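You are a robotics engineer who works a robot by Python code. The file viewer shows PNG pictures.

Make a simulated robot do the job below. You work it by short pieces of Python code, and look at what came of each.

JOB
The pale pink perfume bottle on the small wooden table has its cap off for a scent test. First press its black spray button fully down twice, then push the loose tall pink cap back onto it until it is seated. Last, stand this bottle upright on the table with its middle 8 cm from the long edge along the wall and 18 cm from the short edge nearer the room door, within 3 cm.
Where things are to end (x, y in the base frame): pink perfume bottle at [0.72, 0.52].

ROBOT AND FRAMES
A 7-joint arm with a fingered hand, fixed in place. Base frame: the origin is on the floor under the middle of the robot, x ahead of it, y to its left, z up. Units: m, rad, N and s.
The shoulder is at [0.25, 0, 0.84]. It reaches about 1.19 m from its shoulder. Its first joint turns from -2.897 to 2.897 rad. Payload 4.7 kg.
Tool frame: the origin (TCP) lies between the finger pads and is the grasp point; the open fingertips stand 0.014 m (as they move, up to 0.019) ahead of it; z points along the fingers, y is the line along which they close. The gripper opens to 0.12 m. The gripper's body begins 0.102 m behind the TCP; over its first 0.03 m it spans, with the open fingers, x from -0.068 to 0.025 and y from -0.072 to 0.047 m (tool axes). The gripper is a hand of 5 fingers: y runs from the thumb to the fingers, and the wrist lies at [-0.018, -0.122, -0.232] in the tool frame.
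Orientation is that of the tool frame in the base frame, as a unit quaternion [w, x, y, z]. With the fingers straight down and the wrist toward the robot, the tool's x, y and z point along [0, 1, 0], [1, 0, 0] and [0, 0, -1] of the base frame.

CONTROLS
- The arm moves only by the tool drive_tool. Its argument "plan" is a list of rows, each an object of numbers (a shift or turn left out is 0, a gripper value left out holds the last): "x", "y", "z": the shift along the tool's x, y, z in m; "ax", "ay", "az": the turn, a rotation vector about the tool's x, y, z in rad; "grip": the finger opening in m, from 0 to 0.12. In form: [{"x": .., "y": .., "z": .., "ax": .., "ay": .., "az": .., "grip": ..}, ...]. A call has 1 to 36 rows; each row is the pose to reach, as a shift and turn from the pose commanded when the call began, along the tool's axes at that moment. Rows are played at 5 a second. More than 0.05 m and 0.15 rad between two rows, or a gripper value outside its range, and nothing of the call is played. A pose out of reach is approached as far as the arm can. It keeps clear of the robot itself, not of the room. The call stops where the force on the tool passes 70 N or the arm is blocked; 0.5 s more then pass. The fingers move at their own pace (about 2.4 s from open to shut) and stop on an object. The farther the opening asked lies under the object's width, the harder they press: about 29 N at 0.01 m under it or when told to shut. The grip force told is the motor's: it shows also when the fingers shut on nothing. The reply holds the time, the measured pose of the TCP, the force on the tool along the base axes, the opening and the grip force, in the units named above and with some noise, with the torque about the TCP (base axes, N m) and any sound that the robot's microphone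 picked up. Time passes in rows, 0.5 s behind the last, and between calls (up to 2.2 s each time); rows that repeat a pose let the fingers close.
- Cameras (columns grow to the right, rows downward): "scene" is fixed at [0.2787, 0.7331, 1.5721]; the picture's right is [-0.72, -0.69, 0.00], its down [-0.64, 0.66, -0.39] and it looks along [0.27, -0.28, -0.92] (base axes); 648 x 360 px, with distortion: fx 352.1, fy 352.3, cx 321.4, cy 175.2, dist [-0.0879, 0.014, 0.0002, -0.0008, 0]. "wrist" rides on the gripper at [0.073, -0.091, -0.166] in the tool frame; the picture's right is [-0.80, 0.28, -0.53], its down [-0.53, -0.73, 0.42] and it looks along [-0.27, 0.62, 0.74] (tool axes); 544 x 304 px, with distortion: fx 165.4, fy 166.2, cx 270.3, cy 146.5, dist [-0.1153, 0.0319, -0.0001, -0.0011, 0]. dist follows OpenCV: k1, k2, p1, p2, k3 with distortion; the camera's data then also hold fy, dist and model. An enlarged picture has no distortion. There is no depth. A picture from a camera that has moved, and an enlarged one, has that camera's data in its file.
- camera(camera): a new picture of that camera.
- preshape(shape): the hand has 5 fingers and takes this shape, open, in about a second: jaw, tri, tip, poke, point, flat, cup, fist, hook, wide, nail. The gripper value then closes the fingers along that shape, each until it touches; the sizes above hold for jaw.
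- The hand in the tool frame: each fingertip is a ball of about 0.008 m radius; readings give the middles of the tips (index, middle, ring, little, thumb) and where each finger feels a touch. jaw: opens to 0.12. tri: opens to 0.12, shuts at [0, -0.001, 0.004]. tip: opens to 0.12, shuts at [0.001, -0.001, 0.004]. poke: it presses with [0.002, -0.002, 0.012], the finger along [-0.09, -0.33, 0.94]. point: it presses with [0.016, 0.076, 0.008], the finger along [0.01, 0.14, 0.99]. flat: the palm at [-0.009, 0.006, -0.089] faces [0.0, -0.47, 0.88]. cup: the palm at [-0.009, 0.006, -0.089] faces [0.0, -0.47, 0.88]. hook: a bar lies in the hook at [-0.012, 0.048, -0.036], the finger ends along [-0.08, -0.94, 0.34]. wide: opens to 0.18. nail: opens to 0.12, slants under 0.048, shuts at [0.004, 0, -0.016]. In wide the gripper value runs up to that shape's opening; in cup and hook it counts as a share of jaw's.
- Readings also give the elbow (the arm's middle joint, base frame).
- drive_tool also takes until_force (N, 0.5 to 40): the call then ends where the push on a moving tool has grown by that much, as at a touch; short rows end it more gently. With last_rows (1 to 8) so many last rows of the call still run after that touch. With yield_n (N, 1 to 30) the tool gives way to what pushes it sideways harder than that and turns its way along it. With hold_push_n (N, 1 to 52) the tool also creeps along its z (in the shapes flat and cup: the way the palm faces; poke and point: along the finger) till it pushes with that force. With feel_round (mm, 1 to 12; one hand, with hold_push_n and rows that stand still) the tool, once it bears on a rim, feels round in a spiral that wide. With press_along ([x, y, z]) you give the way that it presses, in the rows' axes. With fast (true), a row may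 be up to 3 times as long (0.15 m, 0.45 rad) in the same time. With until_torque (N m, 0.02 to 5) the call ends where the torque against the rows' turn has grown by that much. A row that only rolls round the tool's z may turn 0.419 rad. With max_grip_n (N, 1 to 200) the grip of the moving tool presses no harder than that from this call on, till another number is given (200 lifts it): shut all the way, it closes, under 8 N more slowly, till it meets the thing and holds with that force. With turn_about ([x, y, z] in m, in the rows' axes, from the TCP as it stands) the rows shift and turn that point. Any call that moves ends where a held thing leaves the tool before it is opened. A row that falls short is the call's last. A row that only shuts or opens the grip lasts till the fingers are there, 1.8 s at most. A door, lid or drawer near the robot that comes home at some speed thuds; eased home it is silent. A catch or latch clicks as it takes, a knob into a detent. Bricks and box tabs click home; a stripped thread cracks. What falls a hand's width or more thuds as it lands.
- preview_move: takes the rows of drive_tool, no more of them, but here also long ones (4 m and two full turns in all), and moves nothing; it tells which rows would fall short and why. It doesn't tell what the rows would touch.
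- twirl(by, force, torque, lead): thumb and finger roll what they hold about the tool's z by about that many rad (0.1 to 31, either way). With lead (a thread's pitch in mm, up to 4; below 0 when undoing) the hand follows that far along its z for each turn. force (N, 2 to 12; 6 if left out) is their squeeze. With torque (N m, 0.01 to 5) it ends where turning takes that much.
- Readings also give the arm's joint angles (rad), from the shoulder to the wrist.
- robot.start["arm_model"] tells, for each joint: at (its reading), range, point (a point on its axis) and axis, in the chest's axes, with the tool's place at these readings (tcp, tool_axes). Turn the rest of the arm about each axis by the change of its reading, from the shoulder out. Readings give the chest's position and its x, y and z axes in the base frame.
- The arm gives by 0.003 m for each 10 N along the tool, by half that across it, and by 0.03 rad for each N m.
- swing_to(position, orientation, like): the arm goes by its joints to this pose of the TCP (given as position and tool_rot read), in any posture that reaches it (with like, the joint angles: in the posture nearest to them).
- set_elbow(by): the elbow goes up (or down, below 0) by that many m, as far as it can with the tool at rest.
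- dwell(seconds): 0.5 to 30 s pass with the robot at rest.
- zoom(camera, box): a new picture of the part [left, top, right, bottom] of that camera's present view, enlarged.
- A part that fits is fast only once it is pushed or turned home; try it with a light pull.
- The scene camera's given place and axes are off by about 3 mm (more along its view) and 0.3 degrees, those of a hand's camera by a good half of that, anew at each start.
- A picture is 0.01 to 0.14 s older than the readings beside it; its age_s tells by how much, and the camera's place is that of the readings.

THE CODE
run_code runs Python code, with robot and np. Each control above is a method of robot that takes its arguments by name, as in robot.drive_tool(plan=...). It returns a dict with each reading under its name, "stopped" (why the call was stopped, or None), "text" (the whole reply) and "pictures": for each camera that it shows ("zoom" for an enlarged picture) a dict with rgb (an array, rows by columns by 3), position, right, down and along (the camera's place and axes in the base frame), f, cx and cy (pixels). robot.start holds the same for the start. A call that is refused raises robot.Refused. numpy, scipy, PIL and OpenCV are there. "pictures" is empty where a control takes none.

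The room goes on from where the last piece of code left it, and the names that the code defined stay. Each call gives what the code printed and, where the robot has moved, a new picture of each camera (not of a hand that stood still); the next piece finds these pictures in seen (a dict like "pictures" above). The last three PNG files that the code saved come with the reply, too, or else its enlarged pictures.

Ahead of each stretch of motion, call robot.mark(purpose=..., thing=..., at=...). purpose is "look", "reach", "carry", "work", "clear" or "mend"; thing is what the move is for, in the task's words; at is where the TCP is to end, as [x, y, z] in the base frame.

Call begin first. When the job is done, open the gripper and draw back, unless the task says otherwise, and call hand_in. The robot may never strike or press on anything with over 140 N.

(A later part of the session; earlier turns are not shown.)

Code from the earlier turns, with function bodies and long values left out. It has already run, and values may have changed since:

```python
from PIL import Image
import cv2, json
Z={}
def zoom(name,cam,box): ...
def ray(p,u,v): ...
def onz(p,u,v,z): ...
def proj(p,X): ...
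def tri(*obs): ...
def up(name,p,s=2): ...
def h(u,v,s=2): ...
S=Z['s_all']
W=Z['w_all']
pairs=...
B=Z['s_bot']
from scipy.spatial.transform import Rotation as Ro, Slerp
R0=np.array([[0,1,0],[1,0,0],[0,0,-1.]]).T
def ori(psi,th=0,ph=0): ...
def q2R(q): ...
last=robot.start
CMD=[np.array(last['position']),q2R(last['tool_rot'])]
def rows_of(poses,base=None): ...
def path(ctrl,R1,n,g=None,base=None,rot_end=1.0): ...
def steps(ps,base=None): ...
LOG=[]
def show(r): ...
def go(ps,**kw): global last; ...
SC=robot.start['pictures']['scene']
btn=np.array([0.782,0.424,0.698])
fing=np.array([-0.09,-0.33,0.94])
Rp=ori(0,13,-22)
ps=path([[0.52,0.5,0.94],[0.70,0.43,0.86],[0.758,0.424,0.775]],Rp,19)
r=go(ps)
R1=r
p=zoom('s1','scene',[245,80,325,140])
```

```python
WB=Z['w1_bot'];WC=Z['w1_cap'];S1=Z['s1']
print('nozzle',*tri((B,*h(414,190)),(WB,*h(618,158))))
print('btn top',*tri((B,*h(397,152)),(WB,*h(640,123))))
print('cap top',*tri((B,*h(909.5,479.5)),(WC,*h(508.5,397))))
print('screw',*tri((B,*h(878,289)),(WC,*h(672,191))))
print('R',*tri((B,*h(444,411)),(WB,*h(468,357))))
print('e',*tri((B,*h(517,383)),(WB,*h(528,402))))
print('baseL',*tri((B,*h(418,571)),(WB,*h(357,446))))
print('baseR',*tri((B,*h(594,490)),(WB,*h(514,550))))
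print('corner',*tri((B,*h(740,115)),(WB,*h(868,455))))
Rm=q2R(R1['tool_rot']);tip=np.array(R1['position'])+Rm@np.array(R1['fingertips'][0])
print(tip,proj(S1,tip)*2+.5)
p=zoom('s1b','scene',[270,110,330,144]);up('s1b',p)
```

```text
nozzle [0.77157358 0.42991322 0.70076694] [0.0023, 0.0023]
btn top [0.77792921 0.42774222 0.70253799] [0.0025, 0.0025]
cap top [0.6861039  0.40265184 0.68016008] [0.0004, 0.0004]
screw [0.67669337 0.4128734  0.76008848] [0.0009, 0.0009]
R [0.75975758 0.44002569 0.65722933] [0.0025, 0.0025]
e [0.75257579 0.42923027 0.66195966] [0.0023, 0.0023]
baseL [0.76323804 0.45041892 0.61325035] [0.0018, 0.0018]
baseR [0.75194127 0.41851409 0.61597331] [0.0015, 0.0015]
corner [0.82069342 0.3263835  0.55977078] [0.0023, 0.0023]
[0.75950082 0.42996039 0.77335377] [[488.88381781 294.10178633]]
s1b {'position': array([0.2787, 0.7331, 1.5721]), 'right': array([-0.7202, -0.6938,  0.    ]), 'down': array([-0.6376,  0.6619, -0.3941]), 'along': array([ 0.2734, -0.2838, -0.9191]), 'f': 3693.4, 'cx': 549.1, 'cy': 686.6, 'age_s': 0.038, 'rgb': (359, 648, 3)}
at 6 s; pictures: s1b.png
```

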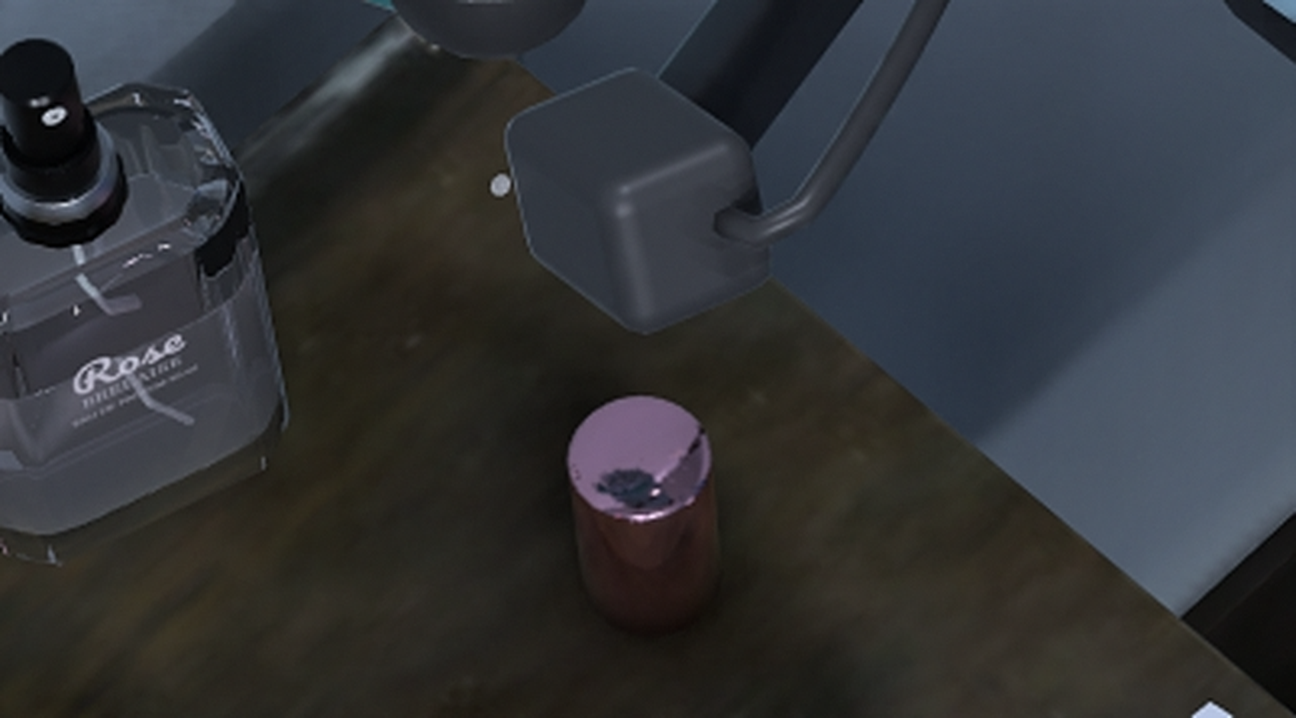

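```python
from scipy.optimize import least_squares
def camR(p): return np.stack([p['right'],p['down'],p['along']],1)
def corr(p,e):
    q=dict(p);C=camR(p);U,_,Vt=np.linalg.svd(C);C=U@Vt
    q['position']=p['position']+C@e[:3];C2=C@Ro.from_rotvec(e[3:]).as_matrix()
    q['right'],q['down'],q['along']=C2.T;return q
OBS=[] # name, cam kind, pic, (u,v) in 2x px, sigma px(1x)
for k,(a,b) in pairs.items():
    if k in('button',):continue
    OBS+= [(k,'s',S,a,0.7),(k,'w',W,b,0.8)]
OBS+=[('nozzle','s',B,(414,190),1),('nozzle','w',WB,(618,158),1),('btn','s',B,(397,152),1.5),('btn','w',WB,(640,123),1.5),('btn','w',W,(811,261),1.5),
('cap','s',B,(909.5,479.5),1),('cap','w',WC,(508.5,397),1),('screwC','s',B,(878,289),0.7),('screwC','w',WC,(672,191),0.7),
('R','s',B,(444,411),2),('R','w',WB,(468,357),2),('e','s',B,(517,383),2),('e','w',WB,(528,402),2),
('baseL','s',B,(418,571),2),('baseL','w',WB,(357,446),2),('baseR','s',B,(594,490),2),('baseR','w',WB,(514,550),2)]
PLANE={'corner_wall_left','screwA','screwB','cornerFL','s1a','s1b','s2a','s2b','s3a','s3b','s3c','s3d','s4a','screwC'}
KNOWN=[('s',S1,tip,(487,277),4)]
def BA(verbose=True):
    names=sorted({o[0] for o in OBS});X0=[]
    for n in names:
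        o=[x for x in OBS if x[0]==n][0];X0.append(onz(o[2],*h(*o[3]),0.595 if n in PLANE else 0.66))
    x0=np.r_[np.zeros(12),0.595,np.ravel(X0)]
    sg=np.array([.003,.003,.005,.005,.005,.005,.0017,.0017,.0028,.003,.003,.003])
    def f(x):
        e={'s':x[:6],'w':x[6:12]};X=dict(zip(names,x[13:].reshape(-1,3)));r=list(x[:12]/sg)
        for n,c,p,uv,s in OBS: r+=list((proj(corr(p,e[c]),X[n])[0]-h(*uv))/np.hypot(s,(0.0004*p['f']/np.linalg.norm(X[n]-p['position']) if c=='w' else 0)))
        for c,p,Y,uv,s in KNOWN: r+=list((proj(corr(p,e[c]),Y)[0]-h(*uv))/s)
        for n in names:
            if n in PLANE:r.append((X[n][2]-x[12])/0.0008)
        return np.array(r)
    s=least_squares(f,x0,loss='soft_l1',x_scale=0.001);x=s.x
    sd=np.sqrt(np.diag(np.linalg.inv(s.jac.T@s.jac)))
    X=dict(zip(names,x[13:].reshape(-1,3)));SD=dict(zip(names,sd[13:].reshape(-1,3)))
    if verbose:
        print('cost',s.cost,'es',x[:6].round(4),'ew',x[6:12].round(4),'zt',x[12].round(4),sd[12].round(4))
        for n in names:
            if n not in PLANE or n.startswith('screw'):print(n,X[n].round(4),SD[n].round(4))
    return x[:6],x[6:12],x[12],X
ES,EW,ZT,X=BA()
```

```text
cost 6.042678800658925 es [ 0.      0.0016 -0.0019 -0.0029  0.0005  0.0009] ew [ 0.0003  0.0004  0.0009 -0.0005  0.0029  0.0019] zt 0.5963 0.0056
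R [0.7646 0.4383 0.6453] [0.0035 0.002  0.0057]
baseL [0.7697 0.4484 0.597 ] [0.0034 0.0019 0.0058]
baseR [0.7632 0.4127 0.5891] [0.0046 0.0027 0.0088]
bluetop [0.6524 0.7317 0.6946] [0.0037 0.002  0.006 ]
btn [0.776  0.4285 0.7023] [0.0029 0.0017 0.004 ]
cap [0.7003 0.3904 0.6398] [0.0029 0.0023 0.0058]
e [0.7583 0.4267 0.6481] [0.0039 0.0022 0.0066]
nozzle [0.7699 0.4306 0.7002] [0.0026 0.0017 0.0036]
pinktop [0.6479 0.5802 0.7051] [0.0037 0.002  0.006 ]
screwA [0.7527 0.8515 0.5963] [0.004  0.0025 0.0057]
screwB [0.497  0.8514 0.5963] [0.0028 0.0026 0.0057]
screwC [0.7522 0.3505 0.5964] [0.0032 0.0023 0.0057]
at 6 s; pictures: none, as the robot has not moved
```

```python
WP=seen['wrist']
def wcam_at(P,R,ref=R1,pic=WP):
    Rr_=q2R(ref['tool_rot']);Pr=np.array(ref['position']);q=dict(pic)
    q['position']=P+R@Rr_.T@(pic['position']-Pr)
    for k in('right','down','along'):q[k]=R@Rr_.T@pic[k]
    return q
tipT=np.array([0.0036,0.0001,0.0022]);btn=np.array([0.777,0.428,0.702])
im=cv2.resize(WP['rgb'][140:250,210:330],None,fx=8,fy=8,interpolation=cv2.INTER_CUBIC).copy()
for hh in (0.008,0.015,0.02,0.03,0.04,0.05):
    P=btn+[0,0,hh]-Rp@tipT;uv=proj(wcam_at(P,Rp),btn)[0];print(hh,uv)
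    cv2.circle(im,(int((uv[0]-210+.5)*8),int((uv[1]-140+.5)*8)),4,(255,0,0),-1)
Image.fromarray(im).save('t.png')
```

```text
0.008 [262.45268643 183.64152992]
0.015 [260.41488873 187.24899738]
0.02 [259.00461044 189.74342203]
0.03 [256.29211042 194.53621163]
0.04 [253.7161761  199.08173507]
0.05 [251.26823353 203.39607597]
at 6 s; pictures: t.png
```

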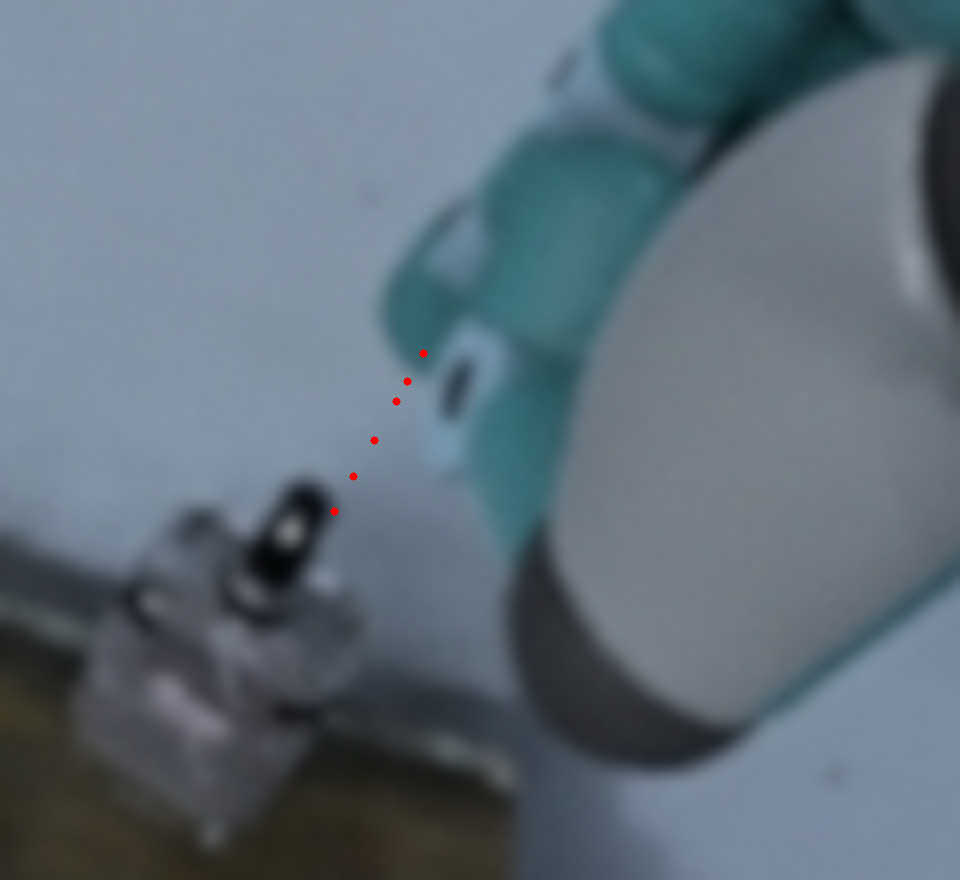

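```python
def sync(r=None):
    r=r or last;CMD[0]=np.array(r['position']);CMD[1]=q2R(r['tool_rot'])
print(Ro.from_matrix(CMD[1].T@q2R(last['tool_rot'])).as_rotvec())
sync()
P=btn+[0,0,0.022]-Rp@tipT
ps=path([P+[0,0,0.03],P],Rp,6)
r=go(ps);R2=r;print(P)
p=zoom('w2_bot','wrist',[210,165,300,230]);up('w2_bot',p)
p=zoom('s2','scene',[240,92,310,140]);up('s2',p)
p=zoom('w2_cap','wrist',[220,240,310,300]);up('w2_cap',p)
```

```text
[ 0.00211207  0.00033014 -0.00340006]
time: 7.5
position: [0.7741, 0.4235, 0.7245]
tool_rot: [0.055, 0.704, 0.675, 0.213]
contact_force: [-0.5, -0.2, -0.1]
ft_torque: [-0.01, 0.0, 0.0]
finger_gap: 0.0001
finger_force: 0.0
shape: poke
fingertips: [[0.0036, 0.0001, 0.0022], [-0.0107, -0.0037, -0.0554], [-0.0301, -0.0087, -0.0659], [-0.0443, -0.0101, -0.0735], [0.0068, -0.0043, -0.0486]]
joint angles: [-0.85, -0.014, 0.852, 1.691, -1.983, 0.667, 2.751]
elbow: [0.3867, 0.1557, 1.2165]
joints allow a turn about the tool's z of: [1.745, -0.524]
chest position: [0.2509, 0.0003, 0.8403]
chest axes: [[1.0, 0.0, -0.0001], [0.0, 1.0, -0.0001], [0.0001, 0.0001, 1.0]]
[0.77608315 0.42404184 0.7251412 ]
w2_bot {'position': array([0.6255, 0.4673, 0.8578]), 'right': array([ 0.0644, -0.9158,  0.3966]), 'down': array([-0.5179, -0.3704, -0.7711]), 'along': array([ 0.853 , -0.1557, -0.4982]), 'f': 743.6, 'cx': 344.3, 'cy': -83.0, 'age_s': 0.031, 'rgb': (307, 544, 3)}
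s2 {'position': array([0.2787, 0.7331, 1.5721]), 'right': array([-0.7202, -0.6938,  0.    ]), 'down': array([-0.6376,  0.6619, -0.3941]), 'along': array([ 0.2734, -0.2838, -0.9191]), 'f': 2595.1, 'cx': 668.9, 'cy': 618.5, 'age_s': 0.047, 'rgb': (359, 648, 3)}
w2_cap {'position': array([0.6255, 0.4673, 0.8578]), 'right': array([ 0.0644, -0.9158,  0.3966]), 'down': array([-0.5179, -0.3704, -0.7711]), 'along': array([ 0.853 , -0.1557, -0.4982]), 'f': 712.8, 'cx': 296.3, 'cy': -415.9, 'age_s': 0.031, 'rgb': (307, 544, 3)}
at 7 s; pictures: scene, wrist, w2_bot.png, s2.png, w2_cap.png
```

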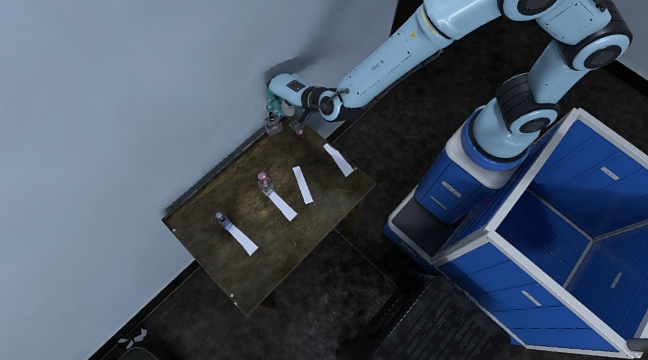

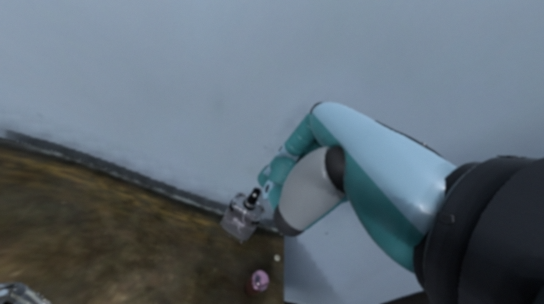

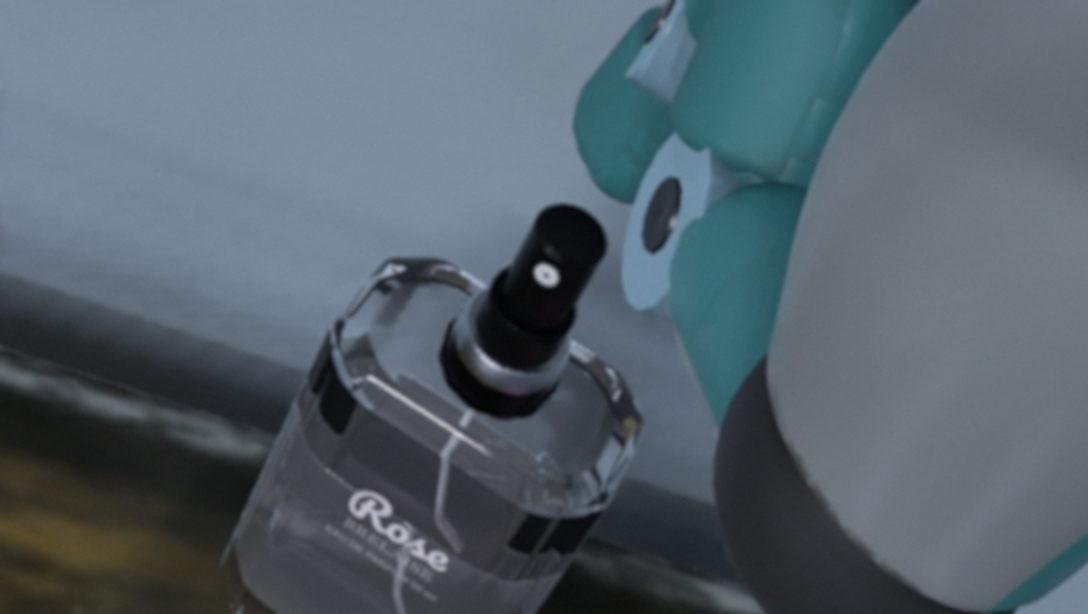

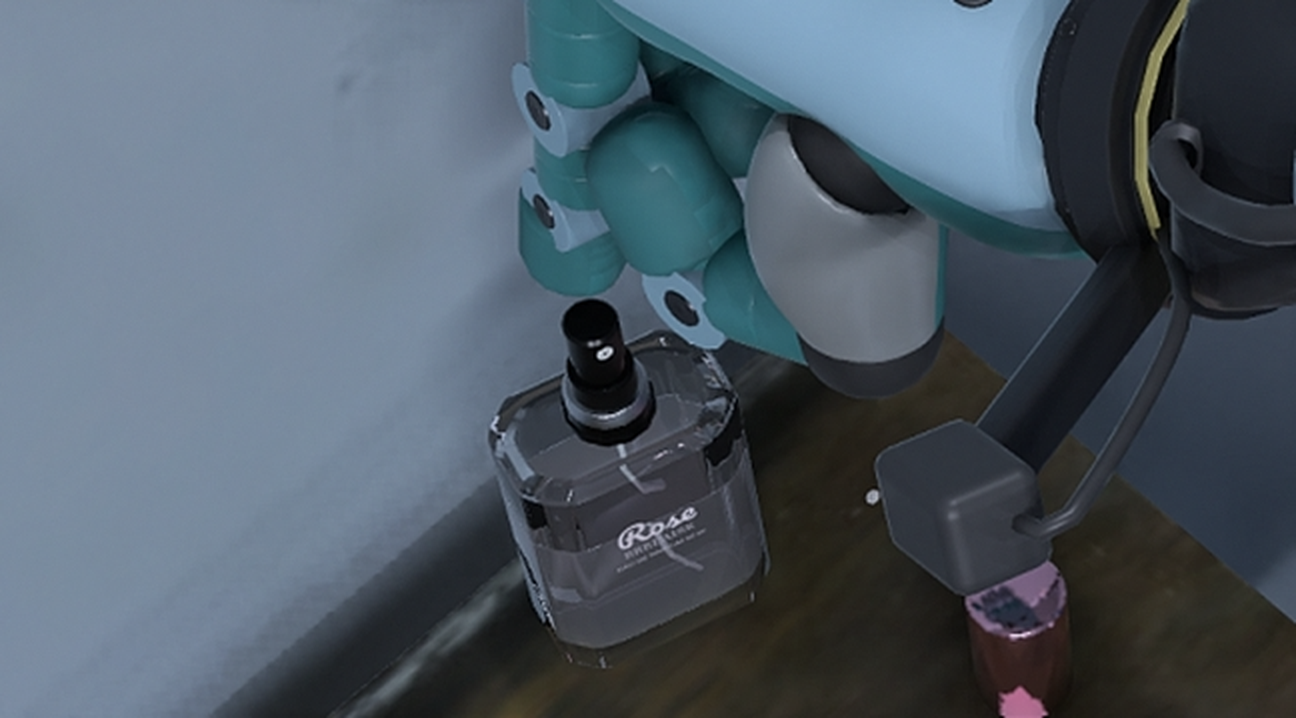

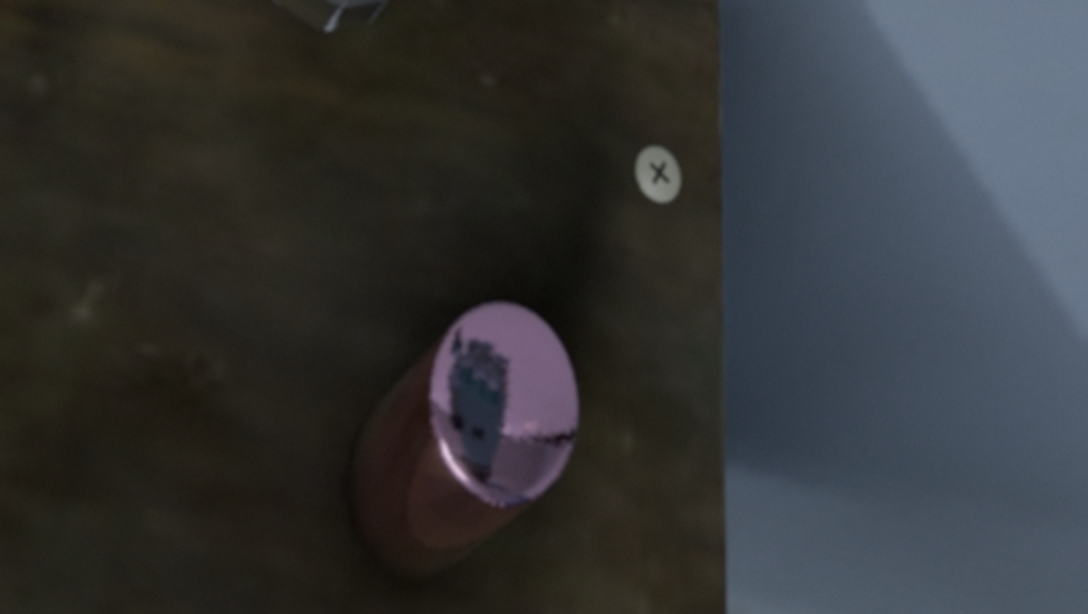

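```python
WB2=Z['w2_bot'];WC2=Z['w2_cap'];S2=Z['s2']
def tipw(r,i=0): return np.array(r['position'])+q2R(r['tool_rot'])@np.array(r['fingertips'][i])
OBS+=[('nozzle','w',WB2,(546,274),1),('btn','w',WB2,(570.5,235),1.5),('cap','w',WC2,(504.5,404),1),('screwC','w',WC2,(659,173),0.7),('R','w',WB2,(372,509),2),('e','w',WB2,(436,562),2)]
KNOWN+=[('s',S2,tipw(R2),(574,250),4)]
ES,EW,ZT,X=BA()
print('tip',tipw(R2))
print('in wrist',proj(corr(WB2,EW),tipw(R2))*2+.5,proj(WB2,tipw(R2))*2+.5,'r px',0.008/np.linalg.norm(tipw(R2)-WB2['position'])*WB2['f']*2)
print('in scene',proj(corr(S2,ES),tipw(R2))*2+.5)
print(tri((WB,*h(618,158)),(WB2,*h(546,274))),tri((WB,*h(640,123)),(WB2,*h(570.5,235))))
```

```text
cost 16.446454563755637 es [-0.0004  0.0021 -0.0021 -0.003   0.0027 -0.0007] ew [-0.0001  0.0004 -0.     -0.0037  0.0033  0.0001] zt 0.5955 0.0056
R [0.7636 0.4373 0.6435] [0.0033 0.0018 0.0053]
baseL [0.767  0.4483 0.5985] [0.0033 0.0018 0.0059]
baseR [0.7603 0.4129 0.5912] [0.0046 0.0027 0.009 ]
bluetop [0.6508 0.7311 0.6934] [0.0036 0.0018 0.006 ]
btn [0.7745 0.428  0.7018] [0.0026 0.0015 0.0033]
cap [0.6968 0.3912 0.6435] [0.0028 0.0023 0.0058]
e [0.757  0.426  0.6465] [0.0036 0.002  0.0062]
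nozzle [0.7685 0.4301 0.6994] [0.0024 0.0015 0.0033]
pinktop [0.6464 0.5795 0.7041] [0.0036 0.0019 0.006 ]
screwA [0.7504 0.8506 0.5954] [0.0038 0.0022 0.0056]
screwB [0.4949 0.8506 0.5954] [0.0026 0.0023 0.0056]
screwC [0.7507 0.3496 0.5956] [0.0029 0.0023 0.0056]
tip [0.7750077  0.42746124 0.72336217]
in wrist [[631.25863651 129.78007335]] [[635.71006252 138.23283721]] r px 58.04521820829595
in scene [[575.27489671 257.2842729 ]]
(array([0.77408265, 0.42997466, 0.69437825]), [0.0006, 0.0006]) (array([0.77857335, 0.42847795, 0.69868461]), [0.0006, 0.0006])
at 7 s; pictures: none, as the robot has not moved
```

```python
sync()
robot.mark(purpose='work',thing='black spray button',at=[0.7755,0.4243,0.704])
P0=CMD[0].copy();Rc=CMD[1].copy()
ps=[(P0+[0.0008,0.0004,-0.004],Rc),(P0+[0.0015,0.0008,-0.008],Rc)]+[(P0+[0.0015,0.0008,-0.008-0.002*i],Rc) for i in range(1,9)]
r=go(ps,until_force=2.5);R3=r;print(tipw(r))
p=zoom('w3_bot','wrist',[215,160,305,215]);up('w3_bot',p)
p=zoom('s3','scene',[245,100,305,138]);up('s3',p)
```

```text
time: 9.3
position: [0.7754, 0.4241, 0.7136]
tool_rot: [0.055, 0.703, 0.676, 0.213]
contact_force: [-0.8, -1.0, 1.8]
ft_torque: [-0.03, -0.03, 0.0]
finger_gap: 0.0001
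finger_force: 0.0
shape: poke
fingertips: [[0.0033, 0.0009, 0.0047], [-0.0107, -0.0037, -0.0554], [-0.0301, -0.0087, -0.0659], [-0.0443, -0.0101, -0.0735], [0.0068, -0.0043, -0.0486]]
touch: [[0.0, 0.0001, 0.0096], -, -, -, -]
joint angles: [-0.846, 0.017, 0.84, 1.698, -2.016, 0.675, 2.789]
elbow: [0.3935, 0.161, 1.2103]
joints allow a turn about the tool's z of: [1.745, -0.524]
chest position: [0.2508, 0.0003, 0.8403]
chest axes: [[1.0, 0.0, -0.0001], [0.0, 1.0, -0.0001], [0.0001, 0.0001, 1.0]]
stopped in row 7: the force on the tool changed by as much as was asked; the commanded pose now lies on the row's line, as far along as the tool got
[0.77797558 0.42823398 0.71042721]
w3_bot {'position': array([0.6283, 0.4686, 0.8468]), 'right': array([ 0.0647, -0.9164,  0.395 ]), 'down': array([-0.5187, -0.3691, -0.7713]), 'along': array([ 0.8525, -0.155 , -0.4992]), 'f': 891.0, 'cx': 329.5, 'cy': -72.3, 'age_s': 0.05, 'rgb': (307, 544, 3)}
s3 {'position': array([0.2787, 0.7331, 1.5721]), 'right': array([-0.7202, -0.6938,  0.    ]), 'down': array([-0.6376,  0.6619, -0.3941]), 'along': array([ 0.2734, -0.2838, -0.9191]), 'f': 3278.0, 'cx': 758.8, 'cy': 705.6, 'age_s': 0.033, 'rgb': (359, 648, 3)}
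at 9 s; pictures: scene, wrist, w3_bot.png, s3.png
```

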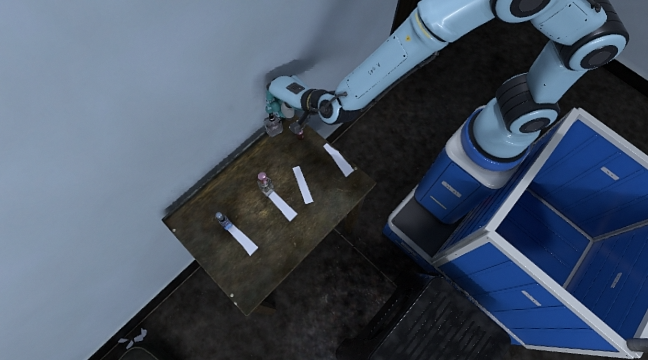

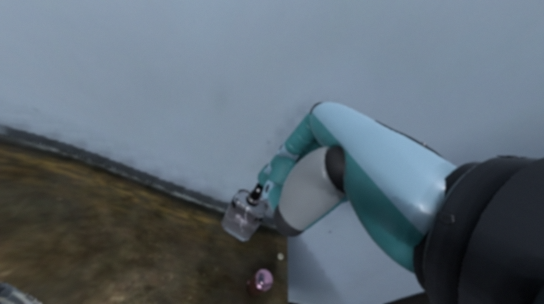

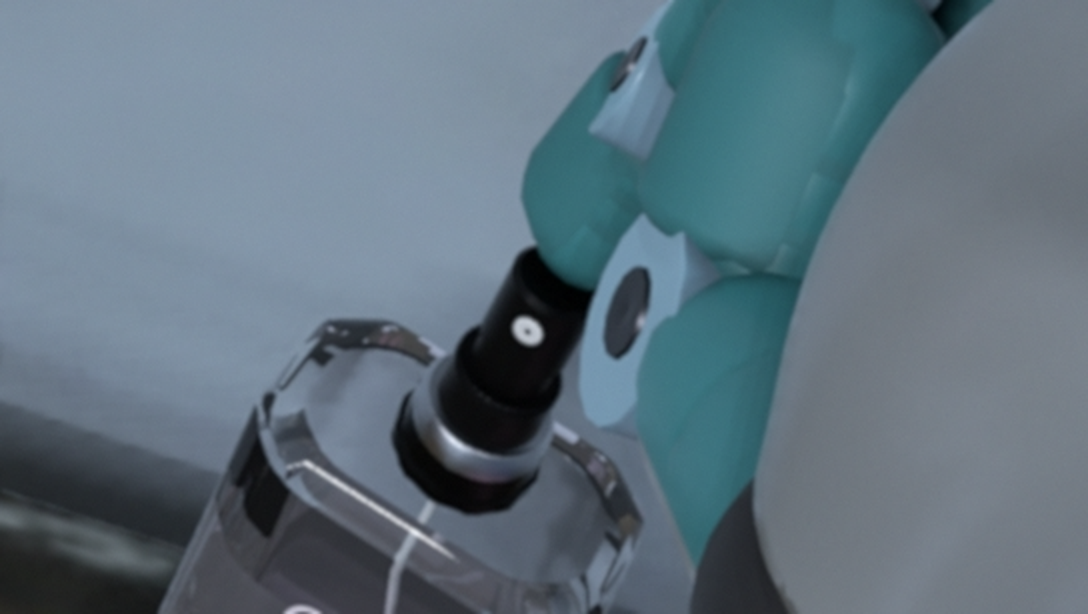

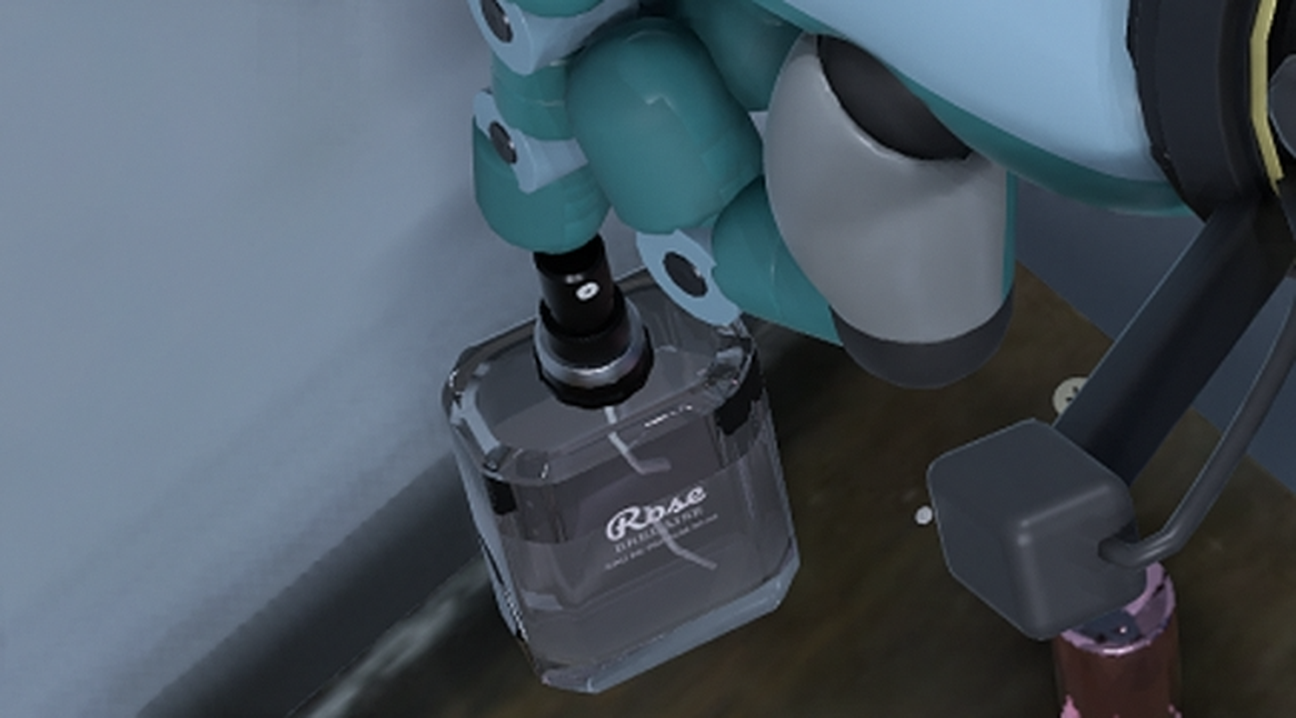

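```python
def warp_to(src,dst,s=2):
    # same camera: resample src into dst's view
    k=src['f']/dst['f'];M=np.array([[k/s,0,src['cx']-k*dst['cx']+k*(0.5/s-0.5)],[0,k/s,src['cy']-k*dst['cy']+k*(0.5/s-0.5)]])
    return cv2.warpAffine(src['rgb'],M,(dst['rgb'].shape[1]*s,dst['rgb'].shape[0]*s),flags=cv2.INTER_CUBIC|cv2.WARP_INVERSE_MAP)
S3=Z['s3'];WB3=Z['w3_bot']
a=warp_to(B,S3,3)[280:1077,600:1260];b=warp_to(S3,S3,3)[280:1077,600:1260]
Image.fromarray(np.clip(np.hstack([a,b])*1.5,0,255).astype('uint8')).save('t.png')
for n,uv0,uv1 in [('nozzle',(414,190),(587,290)),('R',(444,411),(623,523)),('e',(517,383),(697,494))]:
    print(n,onz(B,*h(*uv0),X[n][2])-onz(S3,*h(*uv1),X[n][2]))
print('contact',np.array(R3['position'])+q2R(R3['tool_rot'])@np.array(R3['touch'][0]) if isinstance(R3['touch'],list) else R3['touch'])
for z in(0.702,0.705):print(onz(corr(B,ES),*h(397,152),z),onz(corr(WB2,EW),*h(570.5,235),z),onz(WB2,*h(570.5,235),z))
```

```text
nozzle [-0.00114381  0.00023494  0.        ]
R [-0.00044795  0.00056974  0.        ]
e [-6.92464687e-04  2.45923785e-04 -1.11022302e-16]
contact [0.7790831  0.42611509 0.7049661 ]
[0.77432307 0.42795877 0.702     ] [0.77394245 0.42790737 0.702     ] [0.77515478 0.42876308 0.702     ]
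[0.77261078 0.42901747 0.705     ] [0.77107476 0.4286657  0.705     ] [0.7722731  0.42950513 0.705     ]
at 9 s; pictures: t.png
```

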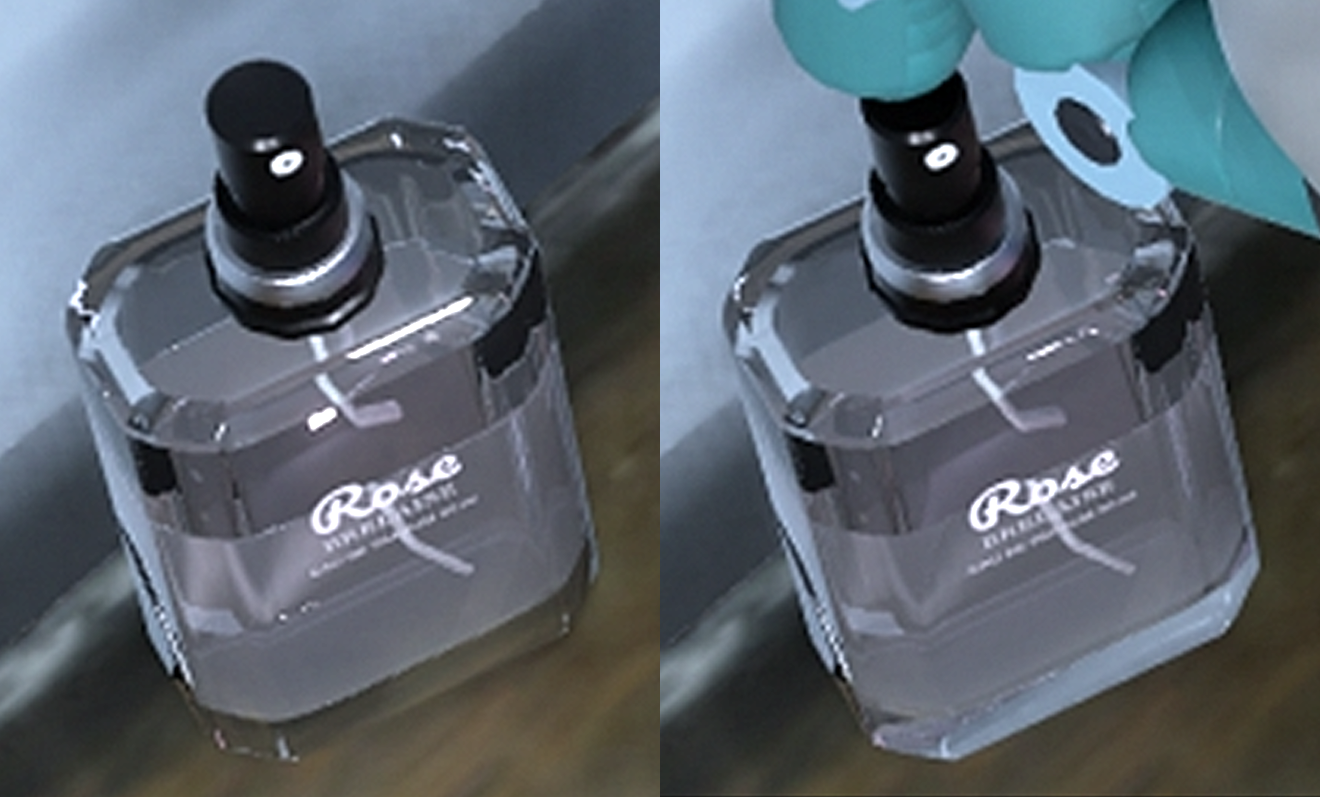

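```python
P0=np.array(R3['position']);CMD[0]=P0+[0,0,-0.0005]
Pb=P0+[-0.003,0.0008,0]
ps=[(P0+[-0.001,0.0002,0.002],Rc),(Pb+[0,0,0.003],Rc),(Pb+[0,0,0.0025],Rc)]+[(Pb+[0,0,0.0025-0.0015*i],Rc) for i in range(1,11)]
r=go(ps,until_force=10);R4=r;print(tipw(r))
p=zoom('w4_bot','wrist',[215,160,305,215]);up('w4_bot',p)
S4=zoom('s4','scene',[245,100,305,138])
a=warp_to(B,S3,3)[280:1077,600:1260];b=warp_to(S4,S3,3)[280:1077,600:1260]
Image.fromarray(np.clip(np.hstack([a,b])*1.5,0,255).astype('uint8')).save('t.png')
```

```text
time: 12.4
position: [0.7736, 0.4263, 0.7122]
tool_rot: [0.054, 0.705, 0.673, 0.217]
contact_force: [-0.4, -1.0, 5.7]
ft_torque: [0.01, -0.02, -0.04]
finger_gap: 0.0001
finger_force: 0.1
shape: poke
fingertips: [[0.0027, -0.0003, 0.0042], [-0.0107, -0.0037, -0.0554], [-0.0301, -0.0087, -0.0659], [-0.0443, -0.0101, -0.0735], [0.0068, -0.0043, -0.0486]]
touch: [[0.002, -0.0018, 0.0085], -, -, -, -]
joint angles: [-0.852, 0.012, 0.853, 1.693, -2.021, 0.684, 2.805]
elbow: [0.3939, 0.1605, 1.2113]
joints allow a turn about the tool's z of: [1.745, -0.524]
chest position: [0.2508, 0.0002, 0.8403]
chest axes: [[1.0, 0.0, 0.0001], [0.0, 1.0, 0.0], [-0.0001, 0.0, 1.0]]
heard: click
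stopped in row 13: the force on the tool changed by as much as was asked; the commanded pose now lies on the row's line, as far along as the tool got
[0.77491254 0.42985897 0.70893949]
w4_bot {'position': array([0.6256, 0.4697, 0.845 ]), 'right': array([ 0.0594, -0.919 ,  0.3899]), 'down': array([-0.5151, -0.3628, -0.7766]), 'along': array([ 0.8551, -0.1547, -0.4949]), 'f': 891.0, 'cx': 329.5, 'cy': -72.3, 'age_s': 0.025, 'rgb': (307, 544, 3)}
s4 {'position': array([0.2787, 0.7331, 1.5721]), 'right': array([-0.7202, -0.6938,  0.    ]), 'down': array([-0.6376,  0.6619, -0.3941]), 'along': array([ 0.2734, -0.2838, -0.9191]), 'f': 3278.0, 'cx': 758.8, 'cy': 705.6, 'age_s': 0.042, 'rgb': (359, 648, 3)}
at 12 s; pictures: scene, wrist, w4_bot.png, s4.png, t.png
```

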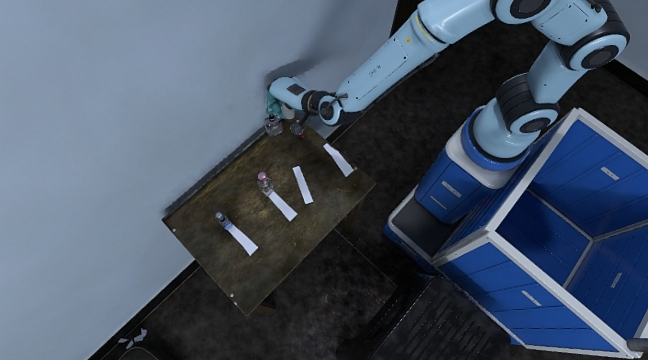

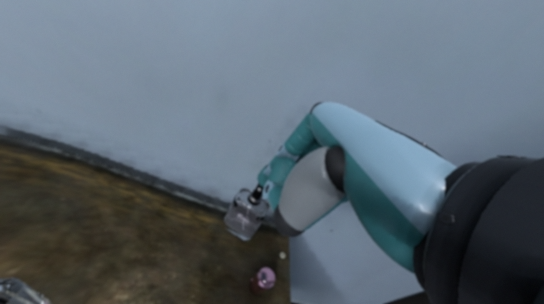

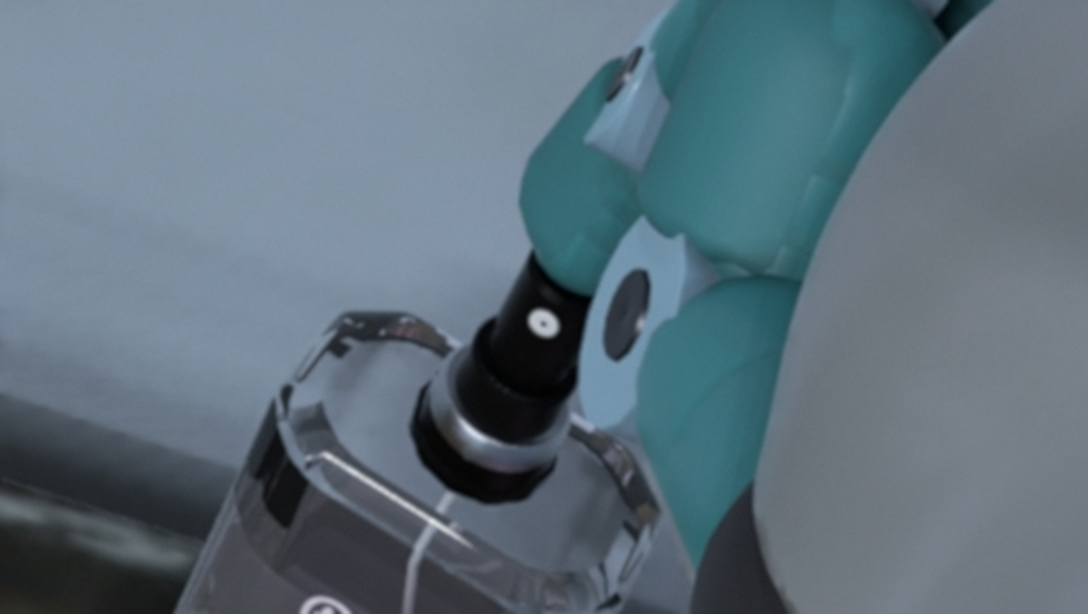

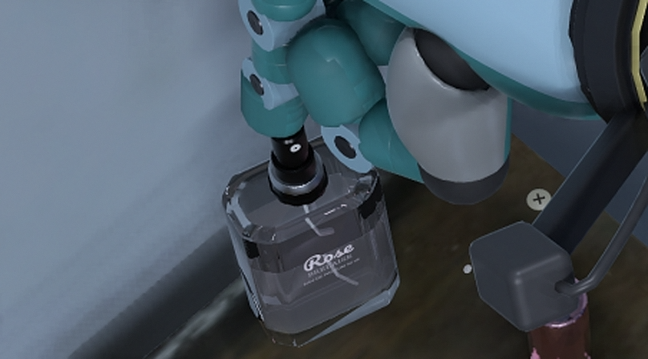

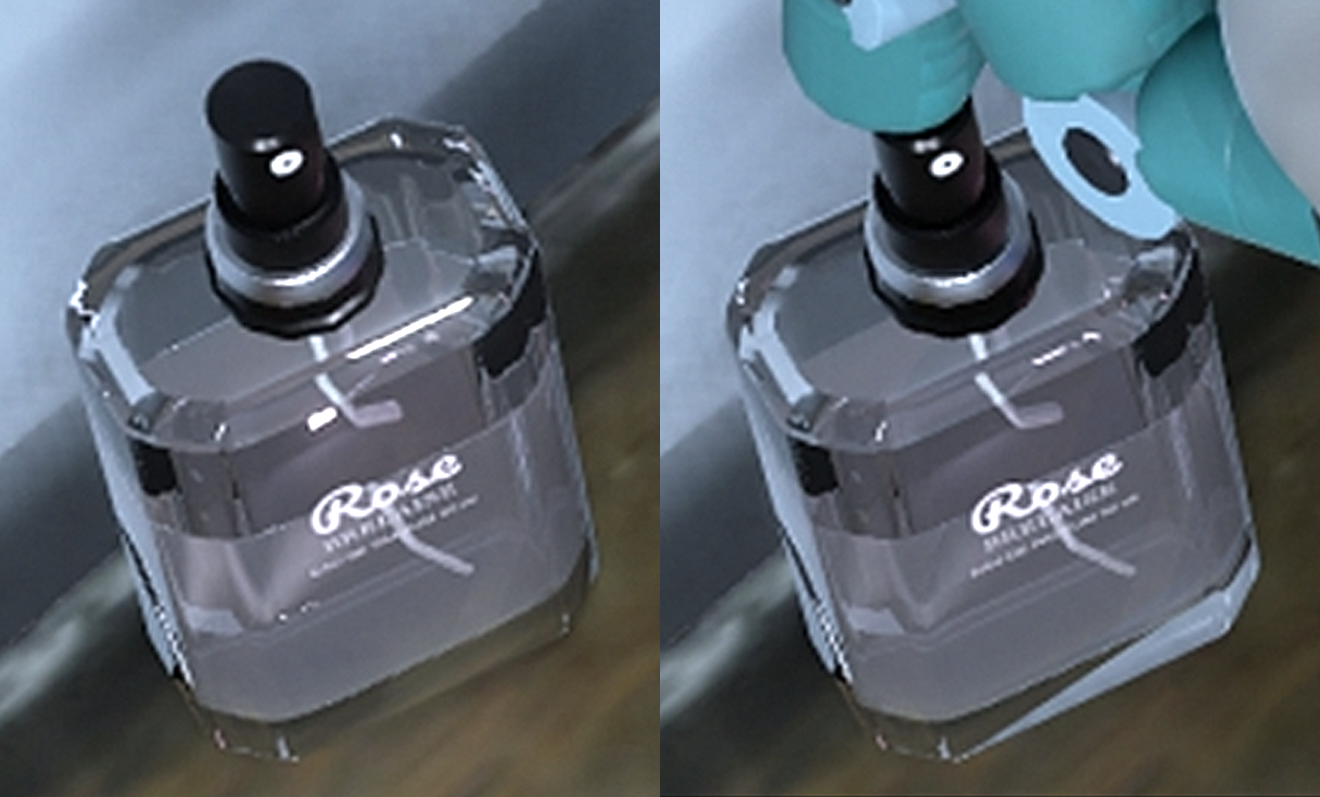

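```python
CMD[0]=Pb+[0,0,-0.0029];CMD[1]=Rc
ps=[(Pb+[0,0,z],Rc) for z in (0.001,0.004,0.004,0.001,-0.002,-0.005,-0.007,-0.007,-0.007)]
r=go(ps);R5=r;print(tipw(r))
W5=zoom('w5_bot','wrist',[215,160,305,215])
S5=zoom('s5','scene',[245,100,305,138])
def cmp(*pp,box=(280,700,700,1100),g=1.5,name='t.png'):
    ims=[warp_to(p,S3,3)[box[0]:box[1],box[2]:box[3]] for p in pp]
    Image.fromarray(np.clip(np.hstack(ims)*g,0,255).astype('uint8')).save(name)
cmp(B,S4,S5);up('w5_bot',W5)
```

```text
time: 14.3
position: [0.773, 0.4259, 0.711]
tool_rot: [0.054, 0.705, 0.673, 0.216]
contact_force: [0.1, -1.1, 9.0]
mean force: [0.55, -1.27, 8.9]
ft_torque: [0.07, 0.0, 0.02]
finger_gap: 0.0001
finger_force: 0.0
shape: poke
fingertips: [[0.0028, -0.001, 0.0037], [-0.0107, -0.0037, -0.0554], [-0.0301, -0.0087, -0.0659], [-0.0443, -0.0101, -0.0735], [0.0068, -0.0043, -0.0486]]
touch: [[0.0023, -0.0036, 0.0077], -, -, -, -]
joint angles: [-0.853, 0.012, 0.857, 1.691, -2.018, 0.682, 2.803]
elbow: [0.3947, 0.1615, 1.2082]
joints allow a turn about the tool's z of: [1.745, -0.524]
chest position: [0.2507, 0.0001, 0.8404]
chest axes: [[1.0, -0.0002, 0.0001], [0.0002, 1.0, 0.0001], [-0.0001, -0.0001, 1.0]]
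heard: click
[0.77347142 0.42950587 0.70794952]
w5_bot {'position': array([0.6241, 0.4701, 0.843 ]), 'right': array([ 0.0582, -0.9186,  0.391 ]), 'down': array([-0.518 , -0.3625, -0.7748]), 'along': array([ 0.8534, -0.1574, -0.497 ]), 'f': 891.0, 'cx': 329.5, 'cy': -72.3, 'age_s': 0.041, 'rgb': (307, 544, 3)}
s5 {'position': array([0.2787, 0.7331, 1.5721]), 'right': array([-0.7202, -0.6938,  0.    ]), 'down': array([-0.6376,  0.6619, -0.3941]), 'along': array([ 0.2734, -0.2838, -0.9191]), 'f': 3278.0, 'cx': 758.8, 'cy': 705.6, 'age_s': 0.024, 'rgb': (359, 648, 3)}
at 14 s; pictures: scene, wrist, s5.png, t.png, w5_bot.png
```

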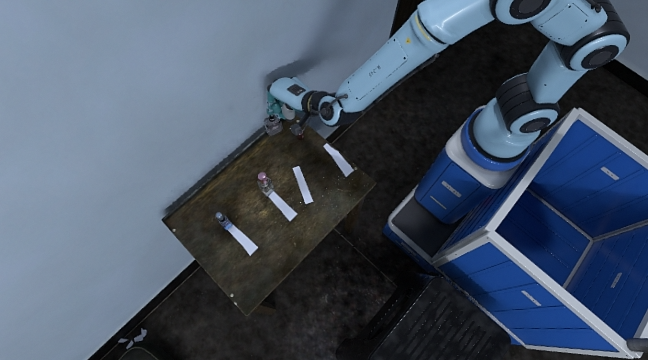

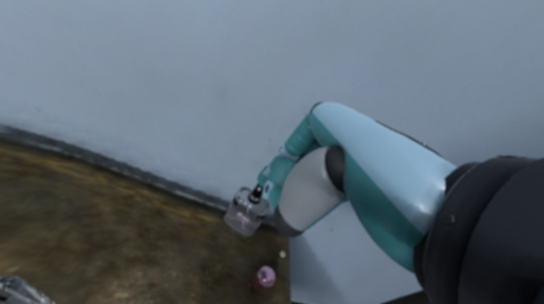

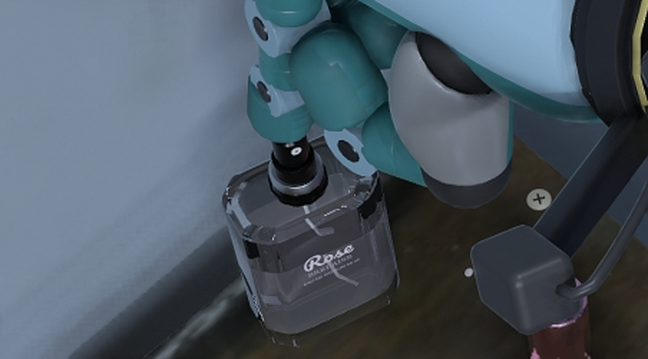

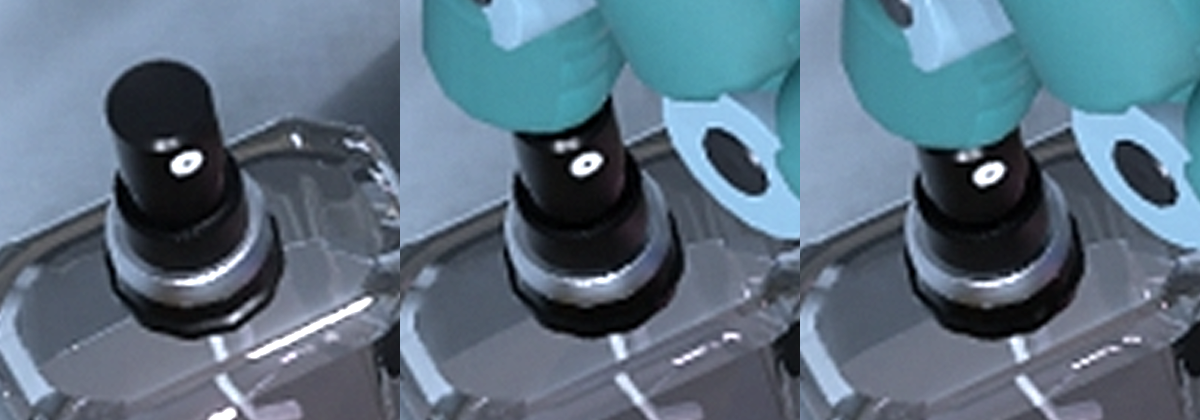

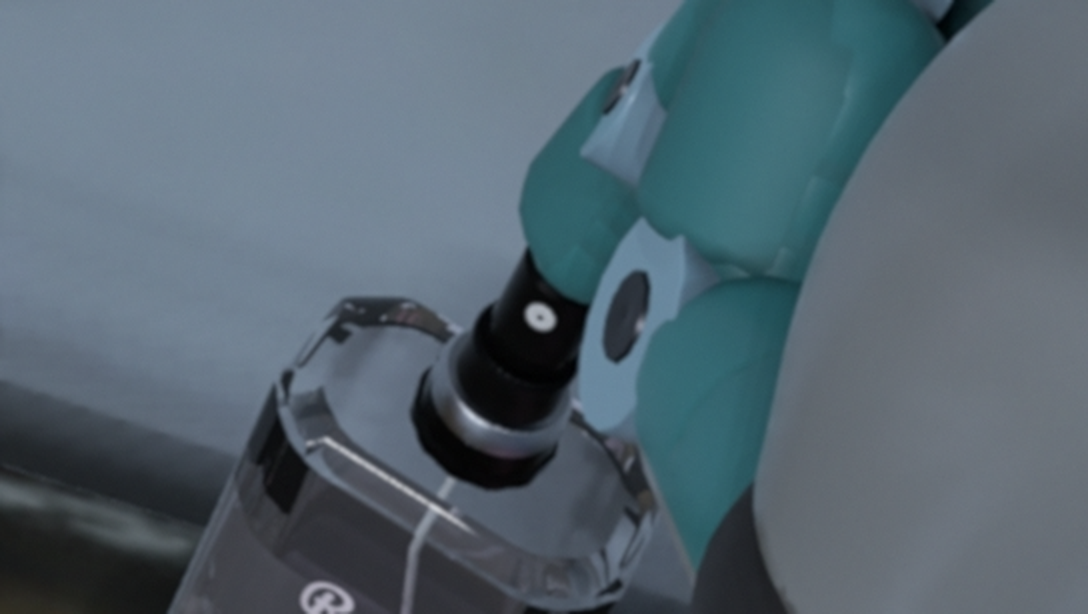

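```python
ps=[(Pb+[0,0,z],Rc) for z in (-0.0085,-0.010,-0.010,-0.010)]
r=go(ps);R6=r;print(tipw(r))
W6=zoom('w6_bot','wrist',[215,160,305,215])
S6=zoom('s6','scene',[245,100,305,138])
cmp(B,S5,S6);up('w6_bot',W6)
```

```text
time: 15.2
position: [0.7727, 0.4241, 0.7082]
tool_rot: [0.054, 0.705, 0.673, 0.216]
contact_force: [-1.4, -1.0, 11.9]
mean force: [-1.42, -1.54, 11.44]
ft_torque: [0.05, -0.03, -0.01]
finger_gap: 0.0001
finger_force: 0.0
shape: poke
fingertips: [[0.0018, 0.001, 0.004], [-0.0107, -0.0037, -0.0554], [-0.0301, -0.0087, -0.0659], [-0.0443, -0.0101, -0.0735], [0.0068, -0.0043, -0.0486]]
touch: [[0.0018, -0.0013, 0.008], -, -, -, -]
joint angles: [-0.853, 0.012, 0.862, 1.689, -2.023, 0.686, 2.81]
elbow: [0.3914, 0.1636, 1.2065]
joints allow a turn about the tool's z of: [1.745, -0.524]
chest position: [0.2506, 0.0002, 0.8404]
chest axes: [[1.0, 0.0001, 0.0002], [-0.0001, 1.0, 0.0001], [-0.0002, -0.0001, 1.0]]
[0.77513637 0.42662181 0.70538139]
w6_bot {'position': array([0.6242, 0.4695, 0.842 ]), 'right': array([ 0.0616, -0.9194,  0.3885]), 'down': array([-0.5165, -0.3624, -0.7757]), 'along': array([ 0.854 , -0.1528, -0.4973]), 'f': 891.0, 'cx': 329.5, 'cy': -72.3, 'age_s': 0.044, 'rgb': (307, 544, 3)}
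s6 {'position': array([0.2787, 0.7331, 1.5721]), 'right': array([-0.7202, -0.6938,  0.    ]), 'down': array([-0.6376,  0.6619, -0.3941]), 'along': array([ 0.2734, -0.2838, -0.9191]), 'f': 3278.0, 'cx': 758.8, 'cy': 705.6, 'age_s': 0.027, 'rgb': (359, 648, 3)}
at 15 s; pictures: scene, wrist, s6.png, t.png, w6_bot.png
```

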